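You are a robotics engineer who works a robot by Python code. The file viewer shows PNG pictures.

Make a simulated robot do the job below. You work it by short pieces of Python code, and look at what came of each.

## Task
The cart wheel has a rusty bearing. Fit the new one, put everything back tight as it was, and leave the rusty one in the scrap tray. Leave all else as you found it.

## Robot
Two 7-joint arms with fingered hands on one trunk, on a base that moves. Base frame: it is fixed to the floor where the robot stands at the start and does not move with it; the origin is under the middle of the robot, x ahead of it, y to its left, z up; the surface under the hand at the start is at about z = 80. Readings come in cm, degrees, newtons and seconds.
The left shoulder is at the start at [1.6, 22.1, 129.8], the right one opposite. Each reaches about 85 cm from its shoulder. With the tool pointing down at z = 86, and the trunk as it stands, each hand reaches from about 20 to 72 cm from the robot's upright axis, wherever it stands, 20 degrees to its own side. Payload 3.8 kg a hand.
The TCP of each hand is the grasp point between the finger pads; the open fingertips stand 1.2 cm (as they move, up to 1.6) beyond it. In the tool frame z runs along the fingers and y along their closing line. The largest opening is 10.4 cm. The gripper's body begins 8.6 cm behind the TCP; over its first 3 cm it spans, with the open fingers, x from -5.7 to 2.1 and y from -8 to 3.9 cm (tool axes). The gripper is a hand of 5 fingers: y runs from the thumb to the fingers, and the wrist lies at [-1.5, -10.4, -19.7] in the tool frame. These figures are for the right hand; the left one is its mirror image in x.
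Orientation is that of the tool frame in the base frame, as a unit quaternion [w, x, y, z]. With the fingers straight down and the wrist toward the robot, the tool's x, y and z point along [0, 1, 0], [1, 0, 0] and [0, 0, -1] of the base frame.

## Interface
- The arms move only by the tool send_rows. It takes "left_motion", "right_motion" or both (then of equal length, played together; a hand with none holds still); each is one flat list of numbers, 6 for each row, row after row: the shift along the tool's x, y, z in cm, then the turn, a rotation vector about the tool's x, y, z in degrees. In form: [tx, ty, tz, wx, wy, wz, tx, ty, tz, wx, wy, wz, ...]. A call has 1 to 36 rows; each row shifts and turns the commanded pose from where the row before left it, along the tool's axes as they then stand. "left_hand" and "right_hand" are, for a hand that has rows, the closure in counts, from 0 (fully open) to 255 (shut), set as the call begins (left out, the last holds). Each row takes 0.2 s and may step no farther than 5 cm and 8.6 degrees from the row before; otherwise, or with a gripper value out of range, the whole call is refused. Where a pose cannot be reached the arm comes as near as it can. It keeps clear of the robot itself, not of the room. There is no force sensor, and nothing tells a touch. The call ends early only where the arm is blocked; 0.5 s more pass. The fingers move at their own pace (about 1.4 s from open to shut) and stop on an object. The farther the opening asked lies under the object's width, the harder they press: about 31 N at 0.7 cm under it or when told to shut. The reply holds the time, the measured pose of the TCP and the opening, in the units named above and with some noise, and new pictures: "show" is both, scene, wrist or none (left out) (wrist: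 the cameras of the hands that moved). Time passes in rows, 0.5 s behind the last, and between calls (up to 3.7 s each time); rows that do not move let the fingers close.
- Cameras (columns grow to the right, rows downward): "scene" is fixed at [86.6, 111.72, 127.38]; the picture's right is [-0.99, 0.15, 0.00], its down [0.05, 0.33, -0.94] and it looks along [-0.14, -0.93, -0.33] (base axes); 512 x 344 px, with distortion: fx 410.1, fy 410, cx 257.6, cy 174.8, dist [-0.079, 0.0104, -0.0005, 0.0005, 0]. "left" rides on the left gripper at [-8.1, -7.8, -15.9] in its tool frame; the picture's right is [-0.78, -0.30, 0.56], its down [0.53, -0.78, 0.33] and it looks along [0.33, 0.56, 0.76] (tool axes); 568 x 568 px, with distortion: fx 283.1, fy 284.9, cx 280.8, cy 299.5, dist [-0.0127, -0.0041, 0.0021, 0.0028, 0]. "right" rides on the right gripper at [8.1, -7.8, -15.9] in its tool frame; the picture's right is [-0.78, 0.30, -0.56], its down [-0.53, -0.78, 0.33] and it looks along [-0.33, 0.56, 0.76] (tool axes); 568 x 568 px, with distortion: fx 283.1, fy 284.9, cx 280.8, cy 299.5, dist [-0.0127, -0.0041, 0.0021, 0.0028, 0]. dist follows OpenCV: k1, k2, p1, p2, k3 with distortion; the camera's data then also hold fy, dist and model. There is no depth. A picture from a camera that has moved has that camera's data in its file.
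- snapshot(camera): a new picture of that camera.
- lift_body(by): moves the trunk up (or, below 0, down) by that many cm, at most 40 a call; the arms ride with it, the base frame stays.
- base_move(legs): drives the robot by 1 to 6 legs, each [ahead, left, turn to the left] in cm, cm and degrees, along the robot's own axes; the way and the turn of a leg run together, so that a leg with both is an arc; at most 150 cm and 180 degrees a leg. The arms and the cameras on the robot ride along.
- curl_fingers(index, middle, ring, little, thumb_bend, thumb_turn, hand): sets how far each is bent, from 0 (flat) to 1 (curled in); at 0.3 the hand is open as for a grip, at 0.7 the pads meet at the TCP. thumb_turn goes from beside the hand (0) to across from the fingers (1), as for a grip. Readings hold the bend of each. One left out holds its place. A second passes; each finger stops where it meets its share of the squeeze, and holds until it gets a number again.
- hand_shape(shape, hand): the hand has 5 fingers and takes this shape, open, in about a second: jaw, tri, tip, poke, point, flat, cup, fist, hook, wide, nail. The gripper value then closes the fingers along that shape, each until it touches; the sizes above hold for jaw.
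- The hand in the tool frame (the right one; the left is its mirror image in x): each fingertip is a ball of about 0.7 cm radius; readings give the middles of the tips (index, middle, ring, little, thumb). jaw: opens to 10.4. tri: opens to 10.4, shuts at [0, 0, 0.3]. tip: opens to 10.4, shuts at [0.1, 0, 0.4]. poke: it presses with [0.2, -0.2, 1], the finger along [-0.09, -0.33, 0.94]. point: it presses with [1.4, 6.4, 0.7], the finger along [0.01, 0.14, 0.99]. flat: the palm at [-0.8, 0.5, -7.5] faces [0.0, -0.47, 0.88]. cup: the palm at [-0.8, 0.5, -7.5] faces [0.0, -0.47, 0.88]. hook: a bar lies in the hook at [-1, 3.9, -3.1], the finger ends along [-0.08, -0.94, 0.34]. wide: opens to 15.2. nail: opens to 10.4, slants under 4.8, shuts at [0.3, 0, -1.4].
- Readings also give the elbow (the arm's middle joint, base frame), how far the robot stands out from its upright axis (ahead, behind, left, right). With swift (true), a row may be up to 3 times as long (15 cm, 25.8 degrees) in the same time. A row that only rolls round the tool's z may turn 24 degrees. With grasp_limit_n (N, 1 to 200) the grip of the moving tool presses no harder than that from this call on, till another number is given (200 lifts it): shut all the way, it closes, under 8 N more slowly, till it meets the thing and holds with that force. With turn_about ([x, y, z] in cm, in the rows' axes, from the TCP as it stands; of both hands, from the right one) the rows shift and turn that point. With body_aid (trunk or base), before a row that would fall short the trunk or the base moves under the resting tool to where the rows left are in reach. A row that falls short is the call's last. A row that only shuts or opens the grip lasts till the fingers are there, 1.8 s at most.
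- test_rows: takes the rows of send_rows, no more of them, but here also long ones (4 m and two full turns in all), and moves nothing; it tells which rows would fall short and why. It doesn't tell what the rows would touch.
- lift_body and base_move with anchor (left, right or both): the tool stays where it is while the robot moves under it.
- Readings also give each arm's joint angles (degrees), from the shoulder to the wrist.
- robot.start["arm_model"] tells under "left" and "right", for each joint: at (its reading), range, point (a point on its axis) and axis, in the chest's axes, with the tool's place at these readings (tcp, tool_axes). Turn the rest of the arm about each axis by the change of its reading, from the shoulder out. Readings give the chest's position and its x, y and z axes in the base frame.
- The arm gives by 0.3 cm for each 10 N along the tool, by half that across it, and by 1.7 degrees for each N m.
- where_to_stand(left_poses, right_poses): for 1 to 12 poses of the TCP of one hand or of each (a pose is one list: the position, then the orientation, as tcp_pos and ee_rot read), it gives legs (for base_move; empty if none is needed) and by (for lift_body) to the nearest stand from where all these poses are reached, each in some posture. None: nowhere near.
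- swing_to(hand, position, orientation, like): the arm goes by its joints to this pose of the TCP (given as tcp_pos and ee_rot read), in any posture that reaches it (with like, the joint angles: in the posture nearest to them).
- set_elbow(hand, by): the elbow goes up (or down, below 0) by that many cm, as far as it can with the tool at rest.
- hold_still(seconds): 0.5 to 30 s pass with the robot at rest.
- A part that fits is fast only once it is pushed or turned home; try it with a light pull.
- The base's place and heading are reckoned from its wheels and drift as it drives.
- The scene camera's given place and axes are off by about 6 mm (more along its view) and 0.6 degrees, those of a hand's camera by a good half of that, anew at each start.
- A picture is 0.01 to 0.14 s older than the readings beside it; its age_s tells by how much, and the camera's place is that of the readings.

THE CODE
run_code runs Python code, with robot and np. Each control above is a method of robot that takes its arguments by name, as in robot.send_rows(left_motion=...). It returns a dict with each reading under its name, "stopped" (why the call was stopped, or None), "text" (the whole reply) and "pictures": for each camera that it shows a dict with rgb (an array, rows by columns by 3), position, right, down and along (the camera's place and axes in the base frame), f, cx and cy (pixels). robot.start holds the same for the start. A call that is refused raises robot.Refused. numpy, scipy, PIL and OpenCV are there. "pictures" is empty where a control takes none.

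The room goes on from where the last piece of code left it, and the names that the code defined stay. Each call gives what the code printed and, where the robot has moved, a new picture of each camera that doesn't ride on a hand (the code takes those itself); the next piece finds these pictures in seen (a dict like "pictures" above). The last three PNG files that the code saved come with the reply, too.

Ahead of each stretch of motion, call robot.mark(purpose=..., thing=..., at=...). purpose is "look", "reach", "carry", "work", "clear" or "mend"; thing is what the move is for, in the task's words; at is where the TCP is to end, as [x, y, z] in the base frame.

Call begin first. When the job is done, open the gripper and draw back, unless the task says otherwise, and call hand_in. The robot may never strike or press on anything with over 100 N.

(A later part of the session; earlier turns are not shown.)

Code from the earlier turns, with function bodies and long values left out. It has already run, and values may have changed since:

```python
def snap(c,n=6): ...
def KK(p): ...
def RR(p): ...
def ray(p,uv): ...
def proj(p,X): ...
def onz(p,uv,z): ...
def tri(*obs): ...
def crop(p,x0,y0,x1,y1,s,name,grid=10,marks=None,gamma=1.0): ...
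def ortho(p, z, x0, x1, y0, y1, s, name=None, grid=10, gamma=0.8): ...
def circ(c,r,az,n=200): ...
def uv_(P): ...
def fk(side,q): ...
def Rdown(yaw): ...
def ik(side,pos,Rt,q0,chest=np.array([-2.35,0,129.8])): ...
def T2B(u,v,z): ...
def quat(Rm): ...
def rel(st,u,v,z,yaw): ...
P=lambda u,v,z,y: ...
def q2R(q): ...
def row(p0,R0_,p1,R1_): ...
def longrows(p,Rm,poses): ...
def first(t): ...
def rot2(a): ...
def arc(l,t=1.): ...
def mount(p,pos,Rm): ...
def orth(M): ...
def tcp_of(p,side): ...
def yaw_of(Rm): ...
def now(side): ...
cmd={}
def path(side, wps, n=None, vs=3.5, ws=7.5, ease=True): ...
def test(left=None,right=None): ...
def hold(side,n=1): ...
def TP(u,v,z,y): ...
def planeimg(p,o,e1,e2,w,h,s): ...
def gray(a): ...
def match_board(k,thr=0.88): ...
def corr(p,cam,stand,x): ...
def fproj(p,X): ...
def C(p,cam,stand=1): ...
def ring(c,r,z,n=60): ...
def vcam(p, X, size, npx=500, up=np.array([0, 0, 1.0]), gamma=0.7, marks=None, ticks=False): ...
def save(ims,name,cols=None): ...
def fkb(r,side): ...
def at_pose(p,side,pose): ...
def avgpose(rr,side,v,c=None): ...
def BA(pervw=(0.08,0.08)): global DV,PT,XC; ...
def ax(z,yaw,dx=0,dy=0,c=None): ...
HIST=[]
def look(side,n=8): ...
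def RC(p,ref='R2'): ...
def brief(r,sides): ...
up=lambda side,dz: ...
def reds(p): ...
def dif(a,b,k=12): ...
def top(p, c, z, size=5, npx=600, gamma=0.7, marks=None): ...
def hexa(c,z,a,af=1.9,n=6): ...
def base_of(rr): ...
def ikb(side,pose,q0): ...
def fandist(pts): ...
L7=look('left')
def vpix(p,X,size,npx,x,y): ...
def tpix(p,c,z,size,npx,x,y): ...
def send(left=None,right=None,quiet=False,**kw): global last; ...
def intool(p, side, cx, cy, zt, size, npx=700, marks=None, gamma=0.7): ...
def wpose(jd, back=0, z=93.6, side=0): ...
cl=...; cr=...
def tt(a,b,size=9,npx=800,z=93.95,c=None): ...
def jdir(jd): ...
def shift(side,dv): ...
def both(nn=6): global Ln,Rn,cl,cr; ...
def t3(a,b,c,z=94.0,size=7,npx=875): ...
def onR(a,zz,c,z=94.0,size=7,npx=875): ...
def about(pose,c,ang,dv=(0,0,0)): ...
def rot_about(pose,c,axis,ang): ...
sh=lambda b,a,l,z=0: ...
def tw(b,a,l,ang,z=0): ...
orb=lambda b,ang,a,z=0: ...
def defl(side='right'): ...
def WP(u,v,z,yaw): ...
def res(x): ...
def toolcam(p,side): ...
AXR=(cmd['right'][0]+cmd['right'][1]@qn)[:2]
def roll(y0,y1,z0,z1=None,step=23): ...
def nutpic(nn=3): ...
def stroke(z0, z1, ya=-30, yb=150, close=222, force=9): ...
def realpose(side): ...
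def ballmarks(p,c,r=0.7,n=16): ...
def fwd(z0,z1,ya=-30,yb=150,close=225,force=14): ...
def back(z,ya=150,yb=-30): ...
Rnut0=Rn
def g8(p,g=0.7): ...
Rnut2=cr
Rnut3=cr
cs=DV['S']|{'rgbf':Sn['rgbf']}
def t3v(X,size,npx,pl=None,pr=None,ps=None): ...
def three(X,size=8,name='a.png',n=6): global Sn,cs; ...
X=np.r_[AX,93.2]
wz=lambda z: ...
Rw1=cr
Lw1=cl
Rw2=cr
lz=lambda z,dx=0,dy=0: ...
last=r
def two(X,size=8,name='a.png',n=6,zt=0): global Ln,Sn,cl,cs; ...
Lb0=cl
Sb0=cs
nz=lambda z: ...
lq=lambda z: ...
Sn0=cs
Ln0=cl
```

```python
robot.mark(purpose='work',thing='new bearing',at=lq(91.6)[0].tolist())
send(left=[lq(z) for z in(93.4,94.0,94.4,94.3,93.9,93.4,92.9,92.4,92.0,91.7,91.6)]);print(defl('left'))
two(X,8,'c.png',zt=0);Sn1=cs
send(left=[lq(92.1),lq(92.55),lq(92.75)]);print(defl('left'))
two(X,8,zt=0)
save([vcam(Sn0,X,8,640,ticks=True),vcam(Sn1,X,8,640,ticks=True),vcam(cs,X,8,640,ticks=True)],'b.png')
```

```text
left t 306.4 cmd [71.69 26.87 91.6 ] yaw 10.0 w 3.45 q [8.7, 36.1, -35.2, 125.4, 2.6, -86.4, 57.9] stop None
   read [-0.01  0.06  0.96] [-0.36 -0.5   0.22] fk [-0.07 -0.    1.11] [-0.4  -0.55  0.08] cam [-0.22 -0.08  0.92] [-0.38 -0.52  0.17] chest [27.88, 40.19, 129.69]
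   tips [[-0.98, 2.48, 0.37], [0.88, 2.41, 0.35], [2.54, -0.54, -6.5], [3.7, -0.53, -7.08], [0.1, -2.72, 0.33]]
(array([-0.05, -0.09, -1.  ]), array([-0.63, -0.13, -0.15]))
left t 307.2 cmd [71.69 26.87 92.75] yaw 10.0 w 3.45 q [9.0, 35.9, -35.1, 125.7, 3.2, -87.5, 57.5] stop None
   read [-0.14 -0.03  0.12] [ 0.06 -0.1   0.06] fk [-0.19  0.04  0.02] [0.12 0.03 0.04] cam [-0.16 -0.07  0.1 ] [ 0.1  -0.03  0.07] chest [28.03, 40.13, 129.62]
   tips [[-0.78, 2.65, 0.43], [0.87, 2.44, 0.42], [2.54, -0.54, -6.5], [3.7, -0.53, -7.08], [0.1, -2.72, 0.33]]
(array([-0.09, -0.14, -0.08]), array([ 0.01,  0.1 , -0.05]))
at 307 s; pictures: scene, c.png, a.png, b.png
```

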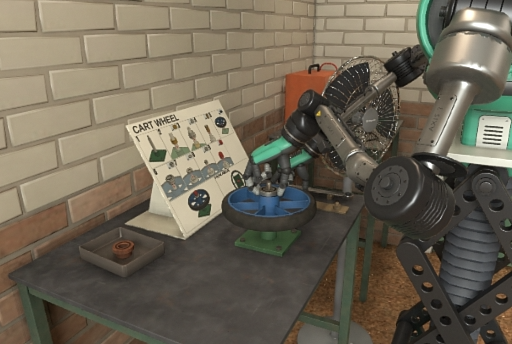

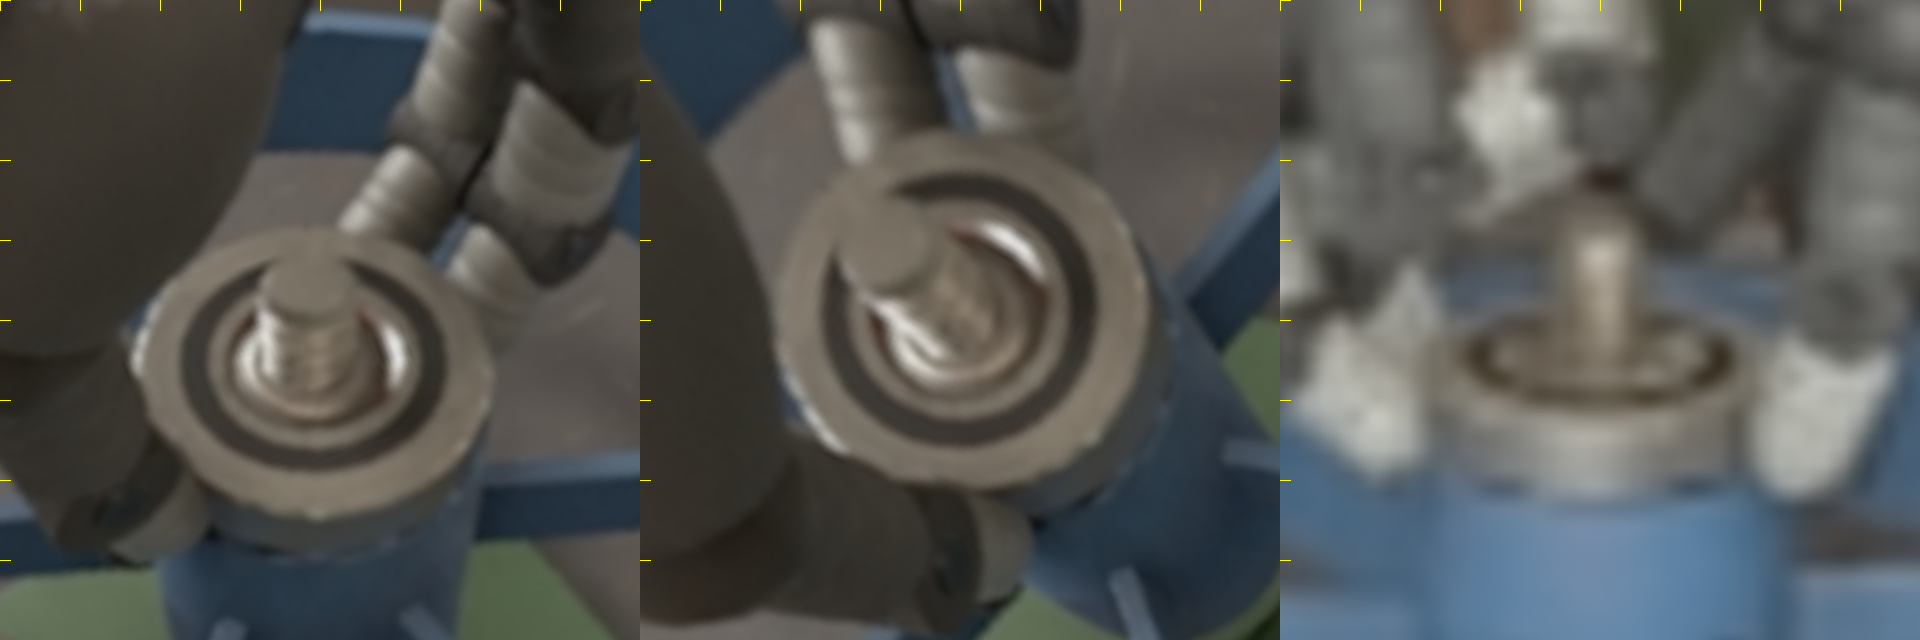

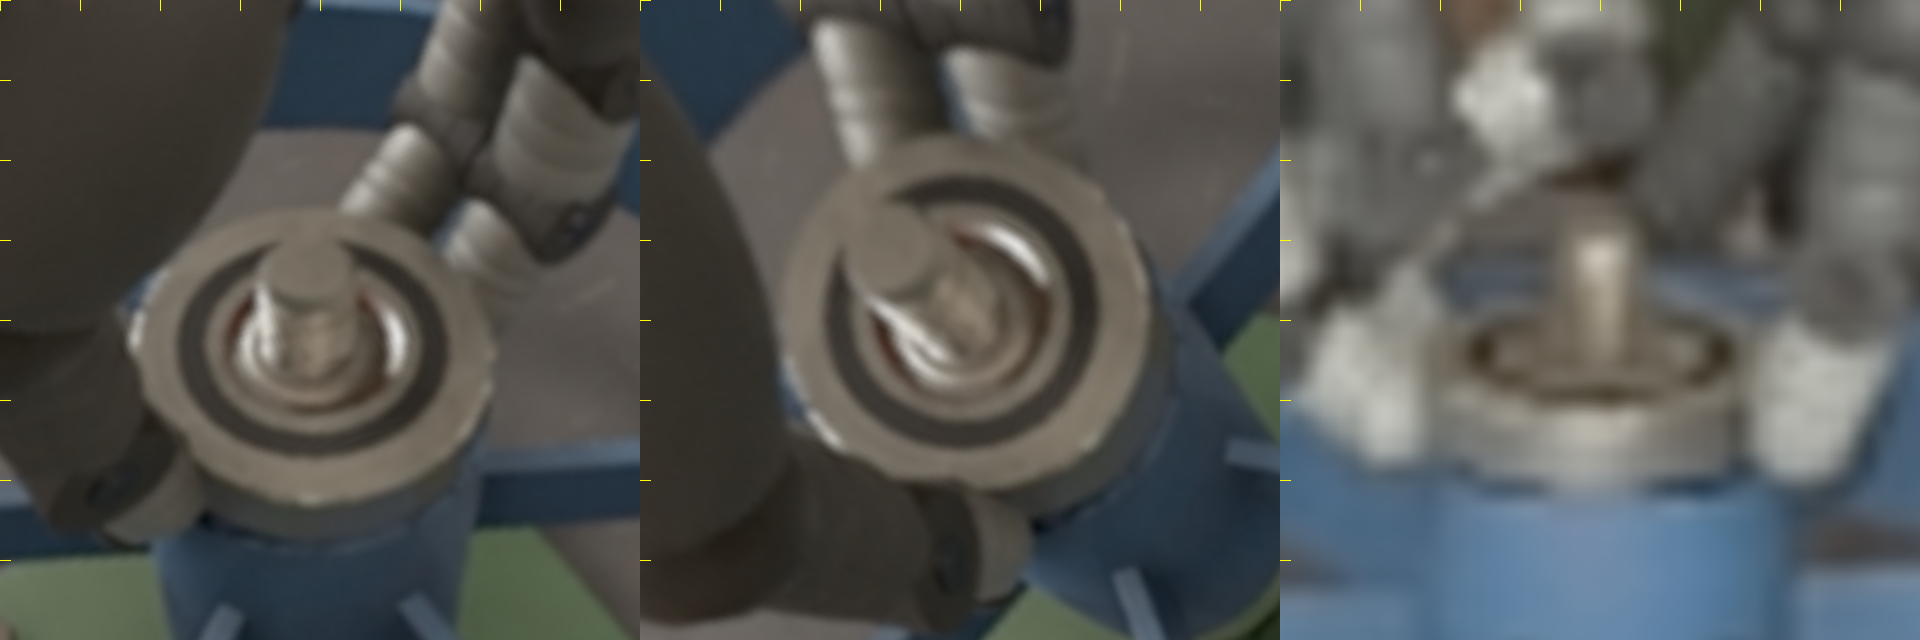

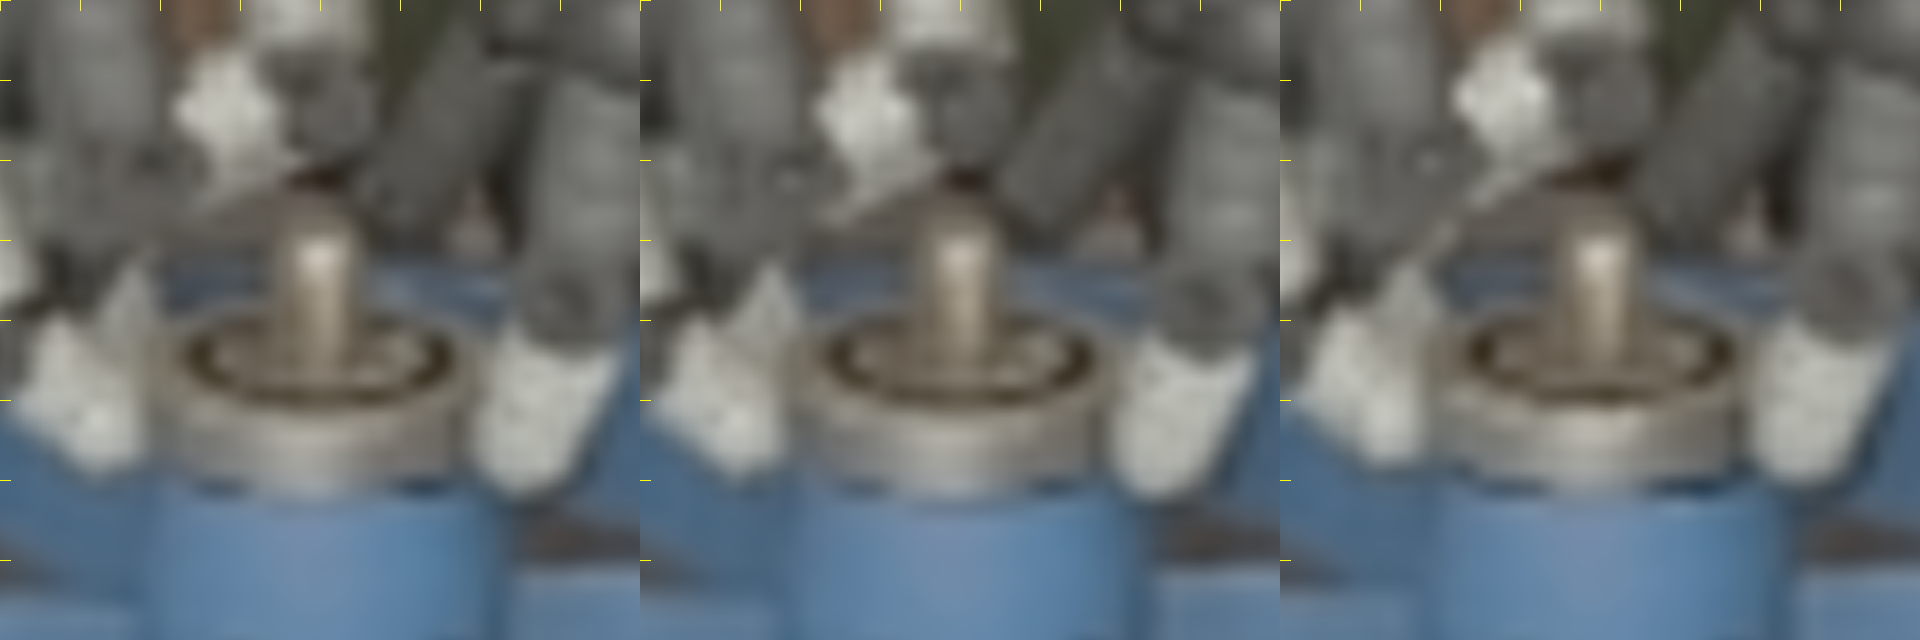

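```python
robot.mark(purpose='clear',thing='new bearing',at=T2B(19,52,96).tolist())
send(left=[lq(92.45)],quiet=True)
send(left=hold('left'),left_hand=125,quiet=True)
two(X,8,'c.png',zt=0)
crw=C(look('right',4),'right')
pl=[lq(93.6),lq(95.2)]
sv=cmd['left'];cmd['left']=pl[-1];pl+=path('left',[lz(96.8),TP(17,44,97.5,-30),TP(19,52,96,-70)],vs=3.5,ws=8);cmd['left']=sv
pr=hold('right',5)+path('right',[TP(19,15,87,20),TP(16.5,22,93.5,20),TP(15.6,33,95.8,20),wz(95.4),wz(94.3)],vs=3.0)
n=max(len(pl),len(pr));pl+=[pl[-1]]*(n-len(pl));pr+=[pr[-1]]*(n-len(pr))
print(n,test(left=pl,right=pr))
save([intool(Rw2,'right',0,0,-1.0,8,640),intool(crw,'right',0,0,-1.0,8,640)],'b.png')
print(last['right_grip_width'])
```

```text
18 every row is in reach
3.0
at 309 s; pictures: scene, c.png, b.png
```

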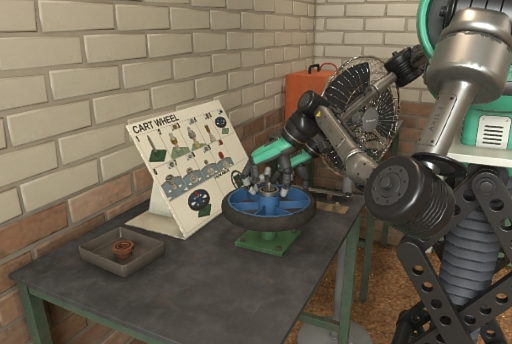

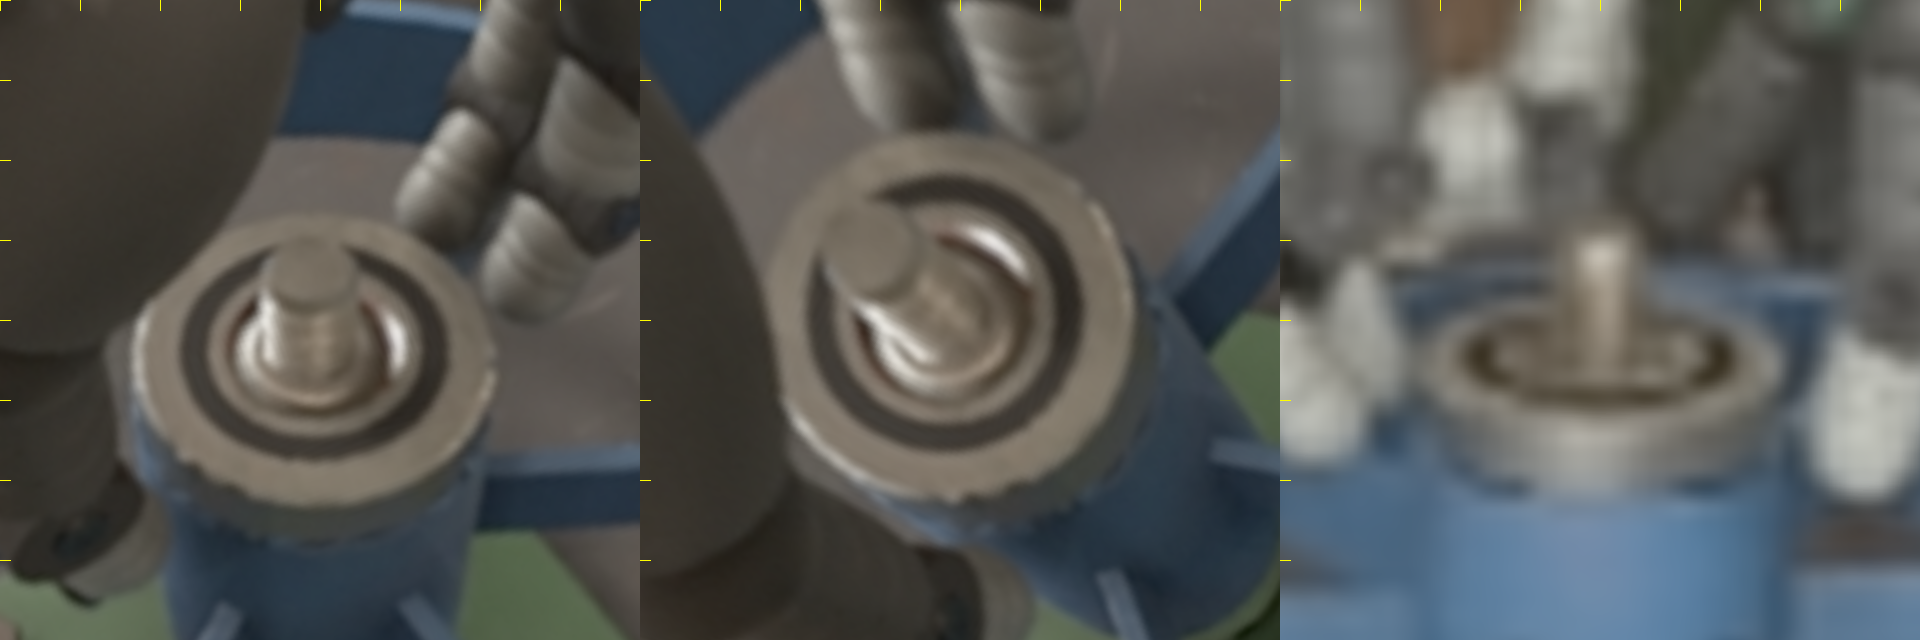

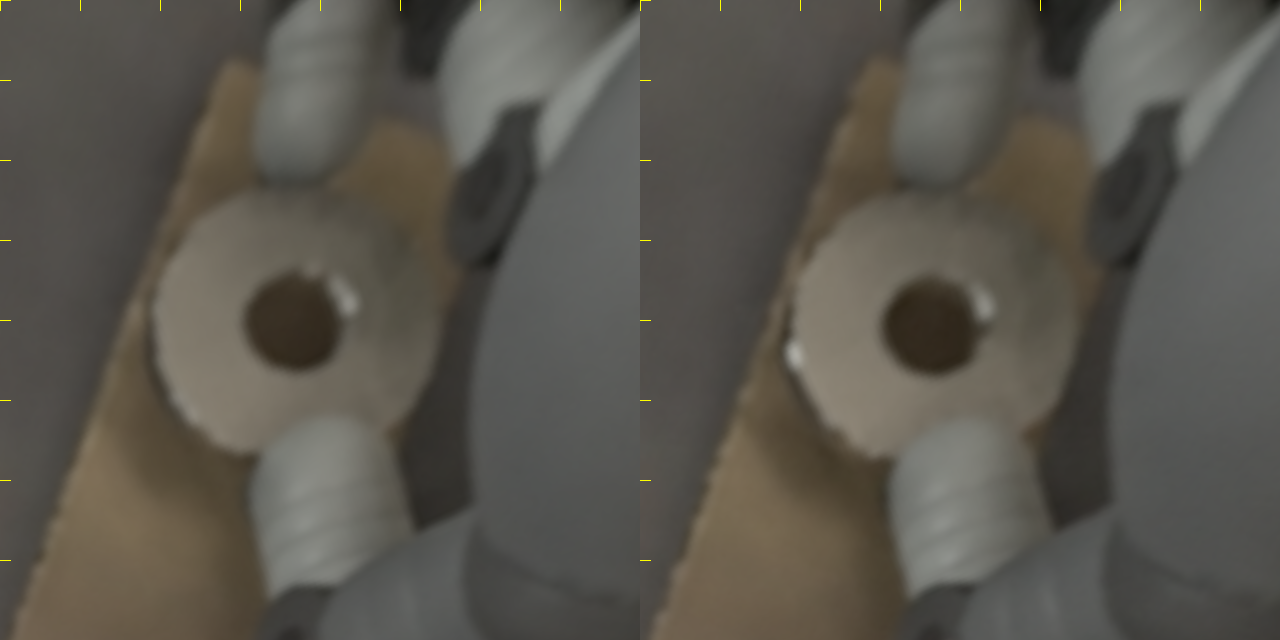

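```python
robot.mark(purpose='carry',thing='washer',at=wz(94.3)[0].tolist())
send(left=pl,right=pr)
L7old=L7;L7=look('left',8)
X2=X+[0,0,1];three(X2,7);print(defl())
save([intool(Rw1,'right',0,0,-1.0,8,640),intool(cr,'right',0,0,-1.0,8,640),vcam(Lw1,X2,7,640,ticks=True)],'b.png')
```

```text
left t 313.5 cmd [82.7  36.85 96.  ] yaw -70.0 w 5.34 q [16.0, 61.7, -18.5, 98.6, 92.5, -69.7, -55.6] stop None
   read [-0.17  0.16  0.17] [ 0.23 -0.03  0.16] fk [-0.05  0.24  0.23] [0.16 0.06 0.1 ] cam [-0.25  0.07  0.21] [0.2  0.09 0.04] chest [28.12, 40.12, 129.57]
   tips [[-0.87, 3.27, 0.38], [0.89, 3.35, 0.42], [2.51, -0.71, -5.52], [3.55, -0.79, -6.21], [0.0, -3.52, 0.29]]
right t 313.5 cmd [71.71 26.53 94.3 ] yaw 20.0 w 2.99 q [70.3, 6.6, -95.9, 94.8, 32.7, -71.7, 75.1] stop None
   read [-0.21 -0.12  0.1 ] [-0.14  0.18  0.33] fk [-0.23  0.06  0.07] [-0.05  0.16  0.31] cam [-0.28 -0.14 -0.02] [-0.04  0.24  0.34] chest [28.12, 40.12, 129.57]
   tips [[0.17, 2.21, -1.47], [-0.86, -0.17, -5.65], [-2.47, -0.54, -6.37], [-3.67, -0.62, -6.91], [0.17, -2.33, -1.44]]
(array([-0.12, -0.21, -0.05]), array([ 0.17, -0.12, -0.33]))
at 313 s; pictures: scene, a.png, b.png
```

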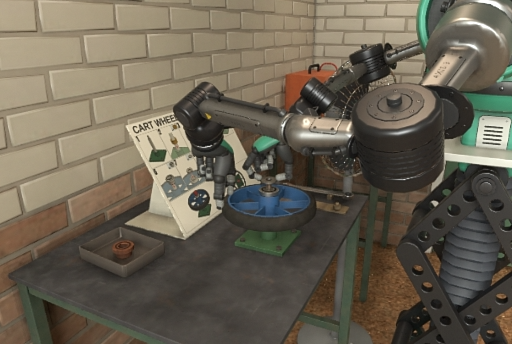

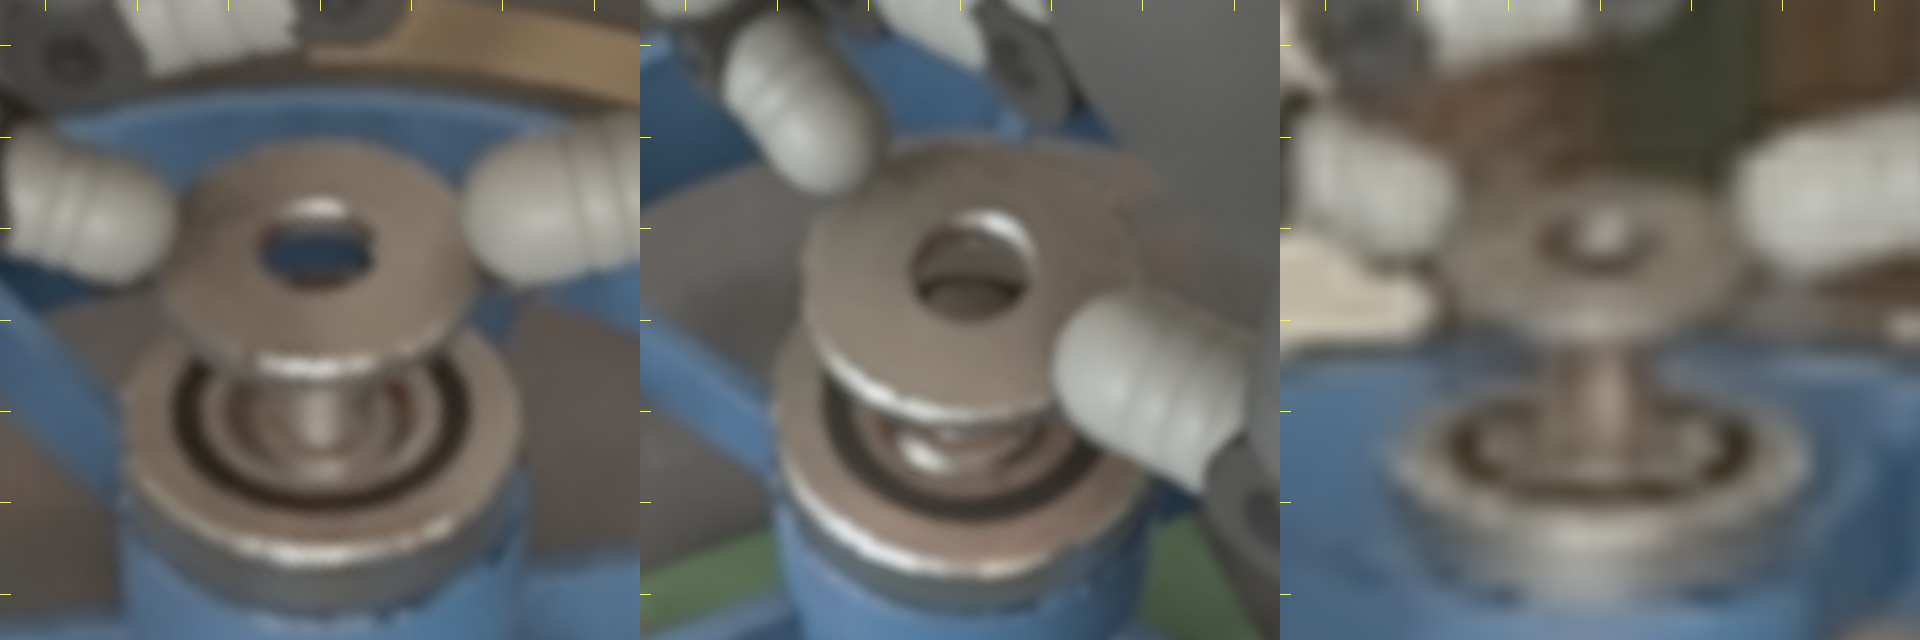

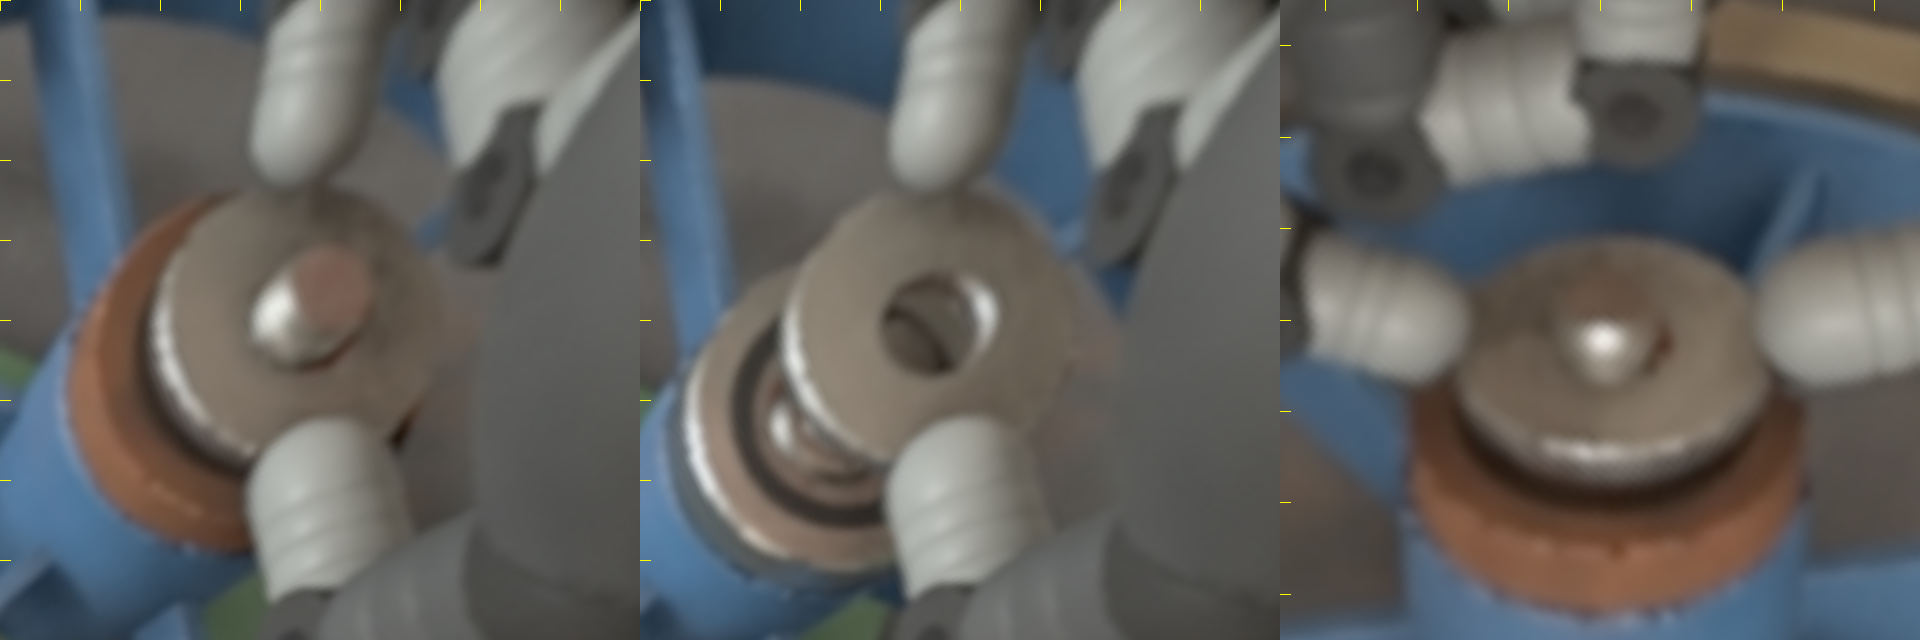

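```python
send(right=[wz(93.95),wz(93.6),wz(93.3)]);print(defl())
three(X2,7)
```

```text
right t 314.5 cmd [71.71 26.53 93.3 ] yaw 20.0 w 2.99 q [69.4, 6.5, -96.5, 94.1, 31.6, -71.0, 75.4] stop None
   read [-0.32 -0.02  0.09] [-0.14  0.18  0.24] fk [-0.26  0.07  0.13] [-0.15  0.14  0.26] cam [-0.34  0.02  0.02] [-0.11  0.16  0.27] chest [28.16, 40.16, 129.57]
   tips [[0.17, 2.21, -1.47], [-0.86, -0.17, -5.65], [-2.47, -0.54, -6.37], [-3.67, -0.62, -6.91], [0.17, -2.33, -1.44]]
(array([-0.06, -0.3 , -0.08]), array([ 0.12, -0.17, -0.26]))
at 315 s; pictures: scene, a.png
```

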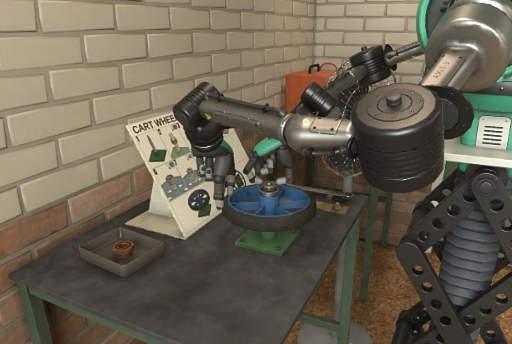

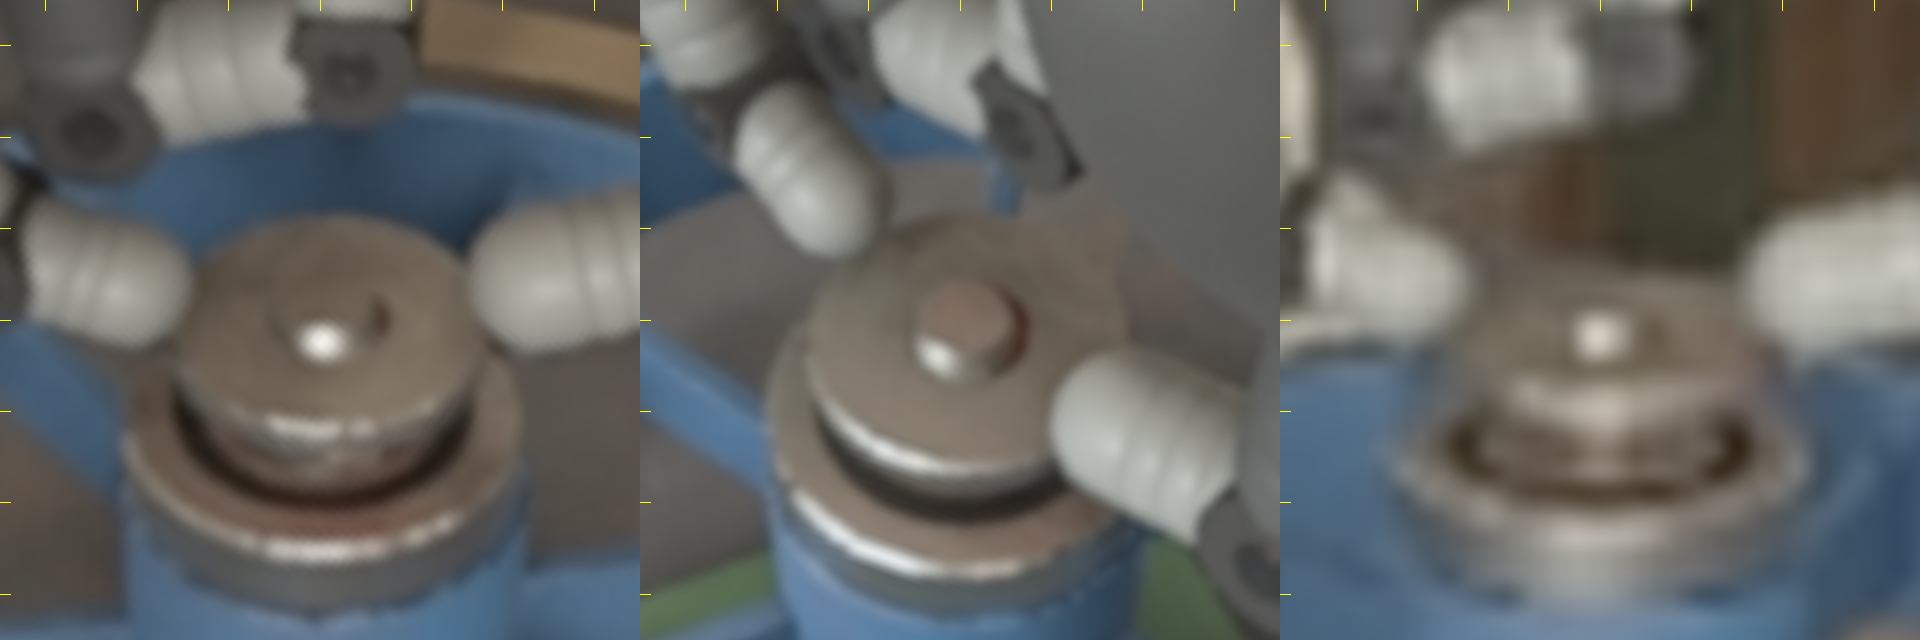

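```python
send(right=[wz(92.8),wz(92.4),wz(92.2)],quiet=True)
robot.mark(purpose='clear',thing='washer',at=wz(96)[0].tolist())
send(right=hold('right'),right_hand=158,grasp_limit_n=12,quiet=True)
robot.mark(purpose='reach',thing='nut',at=T2B(14,13.4,81.35).tolist())
p=[wz(93.2),wz(94.8)]
sv=cmd['right'];cmd['right']=p[-1];p+=path('right',[TP(15.4,33,96.5,14),TP(14.6,20,93.5,-6),TP(14,13.6,86,-16)],vs=4);cmd['right']=sv
print(len(p),test(right=p));send(right=p,quiet=True)
r=robot.hand_shape(shape='tri',hand='right');last=r
send(right=[TP(14,13.4,z,-16) for z in(85.6,85,84.3,83.5,82.7,82.1,81.85)],right_hand=175,grasp_limit_n=20)
three(X,7)
save([intool(Rnut3,'right',0,0,0,6,600),intool(cr,'right',0,0,0,6,600),vcam(cl,T2B(14,13.4,81),8,600,ticks=True)],'b.png')
```

```text
11 every row is in reach
right t 322.8 cmd [56.82  7.78 81.85] yaw -16.0 w 3.25 q [56.7, 36.0, -101.7, 106.5, 13.5, -76.2, 105.1] stop None
   read [-0.07 -0.08  0.  ] [-0.11 -0.04  0.18] fk [-0.07 -0.   -0.03] [-0.06 -0.03  0.14] cam [-0.14 -0.08 -0.09] [-0.12 -0.01  0.26] chest [28.16, 40.04, 129.46]
   tips [[0.85, 2.42, 0.41], [-0.97, 2.28, 0.38], [-2.49, -0.7, -5.68], [-3.58, -0.77, -6.24], [-0.05, -2.12, 0.35]]
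at 323 s; pictures: scene, a.png, b.png
```

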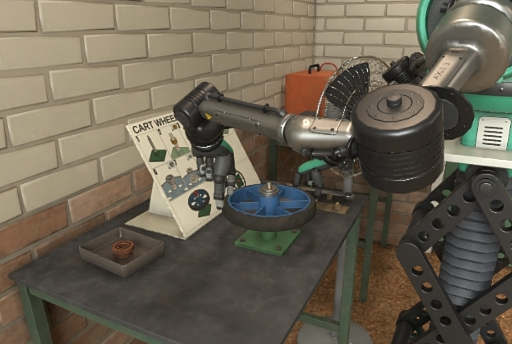

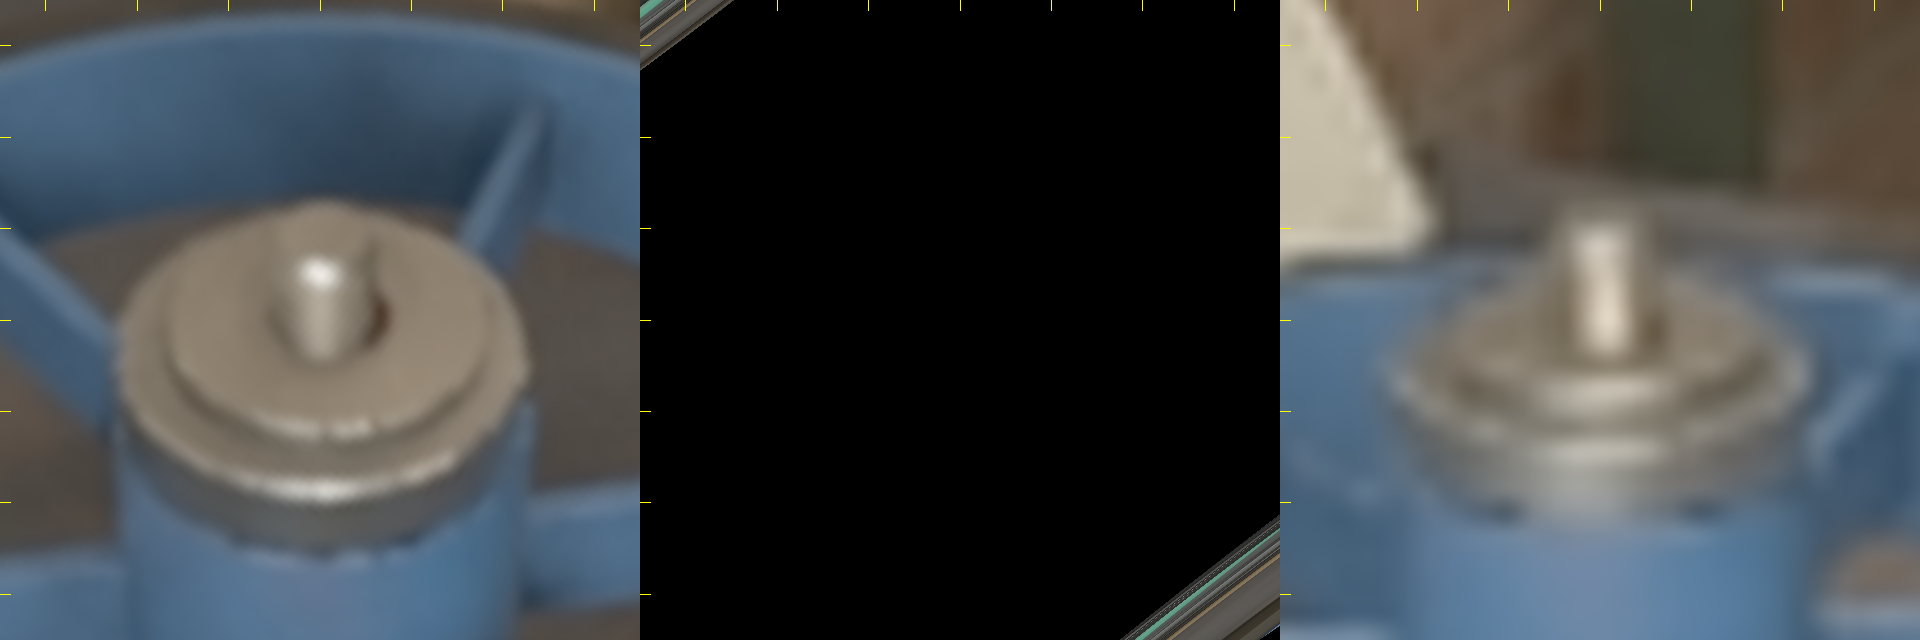

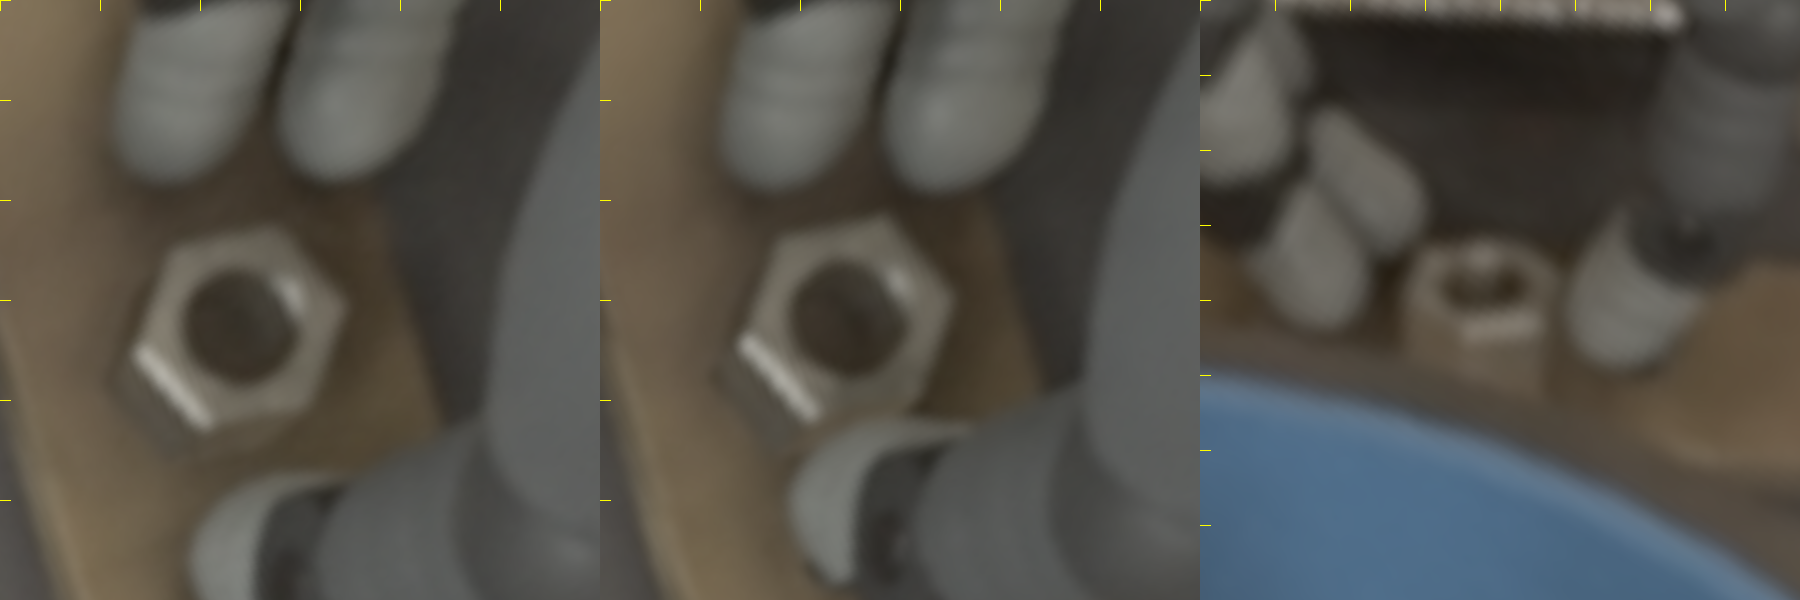

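```python
send(right=[TP(14,13.4,81.6,-16),TP(14,13.4,81.42,-16)],quiet=True)
send(right=hold('right'),right_hand=222,grasp_limit_n=10);print(defl())
both(6)
save([intool(Rnut0 if 'cal' in Rnut0 else C(Rnut0,'right'),'right',0,0,0,6,600),intool(Rnut2,'right',0,0,0,6,600),intool(cr,'right',0,0,0,6,600)],'b.png')
```

```text
right t 324.4 cmd [56.82  7.78 81.42] yaw -16.0 w 1.82 q [57.6, 35.7, -102.7, 106.4, 14.0, -75.8, 105.7] stop None
   read [-0.14  0.13  0.44] [ 0.29 -0.14  0.29] fk [-0.11  0.23  0.49] [ 0.09 -0.13  0.35] cam [-0.17  0.23  0.29] [ 0.26 -0.03  0.43] chest [27.98, 40.17, 129.53]
   tips [[0.89, 1.49, 0.45], [-0.91, 1.56, 0.38], [-2.48, -0.65, -5.47], [-3.58, -0.79, -6.05], [-0.14, -2.04, 0.39]]
(array([ 0.02, -0.24, -0.41]), array([ 0.1 ,  0.21, -0.36]))
at 324 s; pictures: scene, b.png
```

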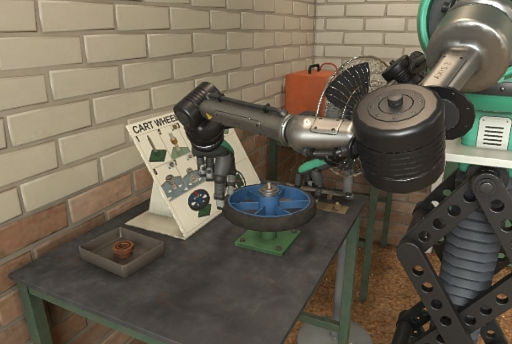

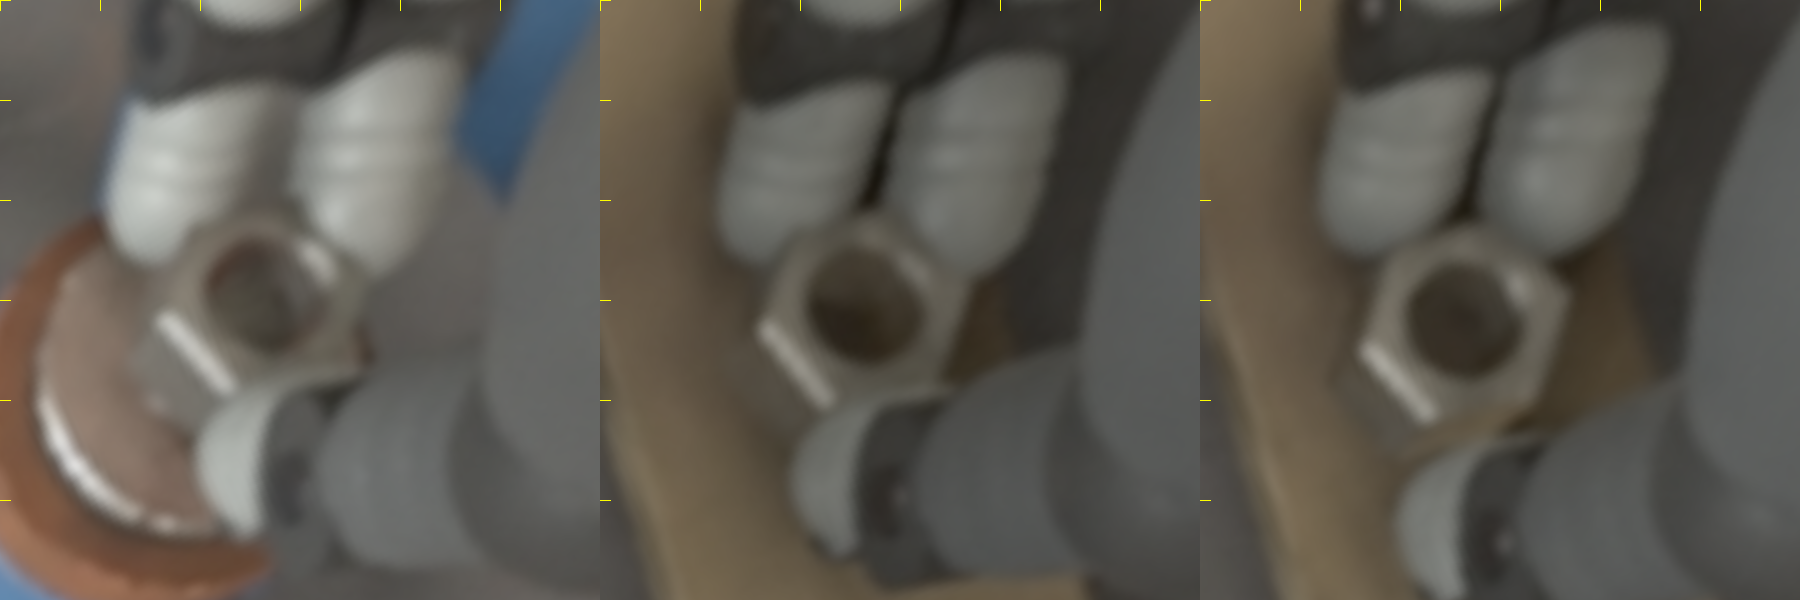

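```python
send(right=[TP(14,13.4,81.65,-16),TP(14,13.4,81.82,-16),TP(14,13.4,81.85,-16)]);print(defl())
both(6)
save([intool(Rnut2,'right',0,0,0,6,600),intool(cr,'right',0,0,0,6,600),vcam(cl,T2B(14,13.4,81),6,600,ticks=True)],'b.png')
```

```text
right t 325.6 cmd [56.82  7.78 81.85] yaw -16.0 w 1.55 q [57.6, 35.7, -102.6, 106.6, 13.9, -76.2, 105.7] stop None
   read [-0.21  0.14  0.14] [-0.07 -0.15  0.18] fk [-0.06  0.17  0.17] [-0.07 -0.13  0.25] cam [-0.08  0.08 -0.1 ] [ 0.05 -0.06  0.29] chest [28.06, 40.08, 129.53]
   tips [[0.92, 1.35, 0.35], [-0.94, 1.21, 0.26], [-2.47, -0.61, -6.44], [-3.63, -0.66, -6.91], [-0.02, -1.37, 0.27]]
(array([-0.01, -0.17, -0.07]), array([-0.09,  0.07, -0.24]))
at 326 s; pictures: scene, b.png
```

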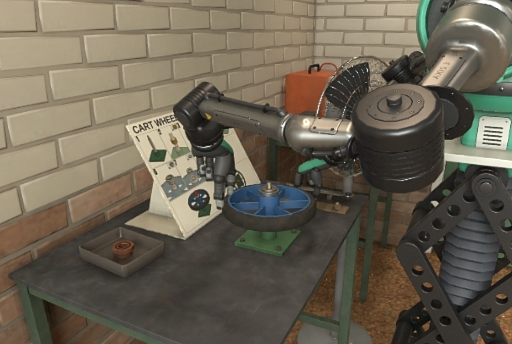

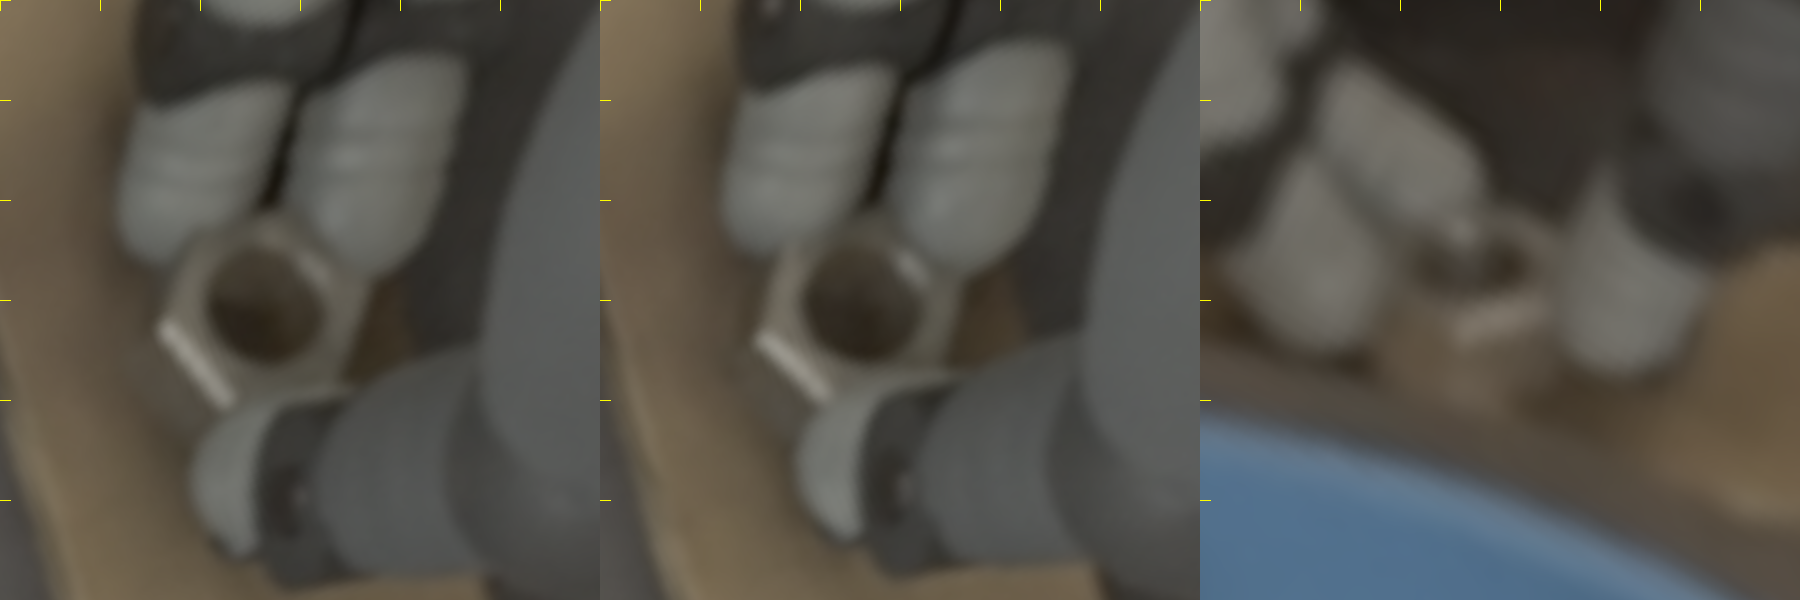

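```python
robot.mark(purpose='carry',thing='nut',at=ax(96.2,-16,c=AXR)[0].tolist())
send(right=[TP(14,13.4,82.5,-16),TP(14,13.4,83.4,-16),TP(14,13.4,84,-16)]);print(defl())
Xn=T2B(14,13.4,83.5);three(Xn,5,n=10)
c84=C([q for s,q in HIST if s=='right' and abs(q['cmd'][0][2]-84)<1e-3][0],'right')
save([intool(c84,'right',0.2,0,0.3,4,640),intool(cr,'right',0.2,0,0.3,4,640)],'b.png')
```

```text
right t 326.8 cmd [56.82  7.78 84.  ] yaw -16.0 w 1.54 q [58.8, 37.5, -101.2, 110.4, 15.4, -78.5, 104.5] stop None
   read [-0.27 -0.1  -0.03] [-0.07 -0.15  0.18] fk [-0.27  0.09  0.17] [-0.07 -0.17  0.12] cam [-0.27  0.16  0.03] [-0.01 -0.05  0.17] chest [28.06, 40.08, 129.53]
   tips [[0.83, 1.49, 0.43], [-0.82, 1.38, 0.28], [-2.48, -0.47, -6.29], [-3.66, -0.67, -6.8], [-0.1, -1.46, 0.32]]
(array([-0.18, -0.21, -0.06]), array([-0.11,  0.06, -0.15]))
at 327 s; pictures: scene, a.png, b.png
```

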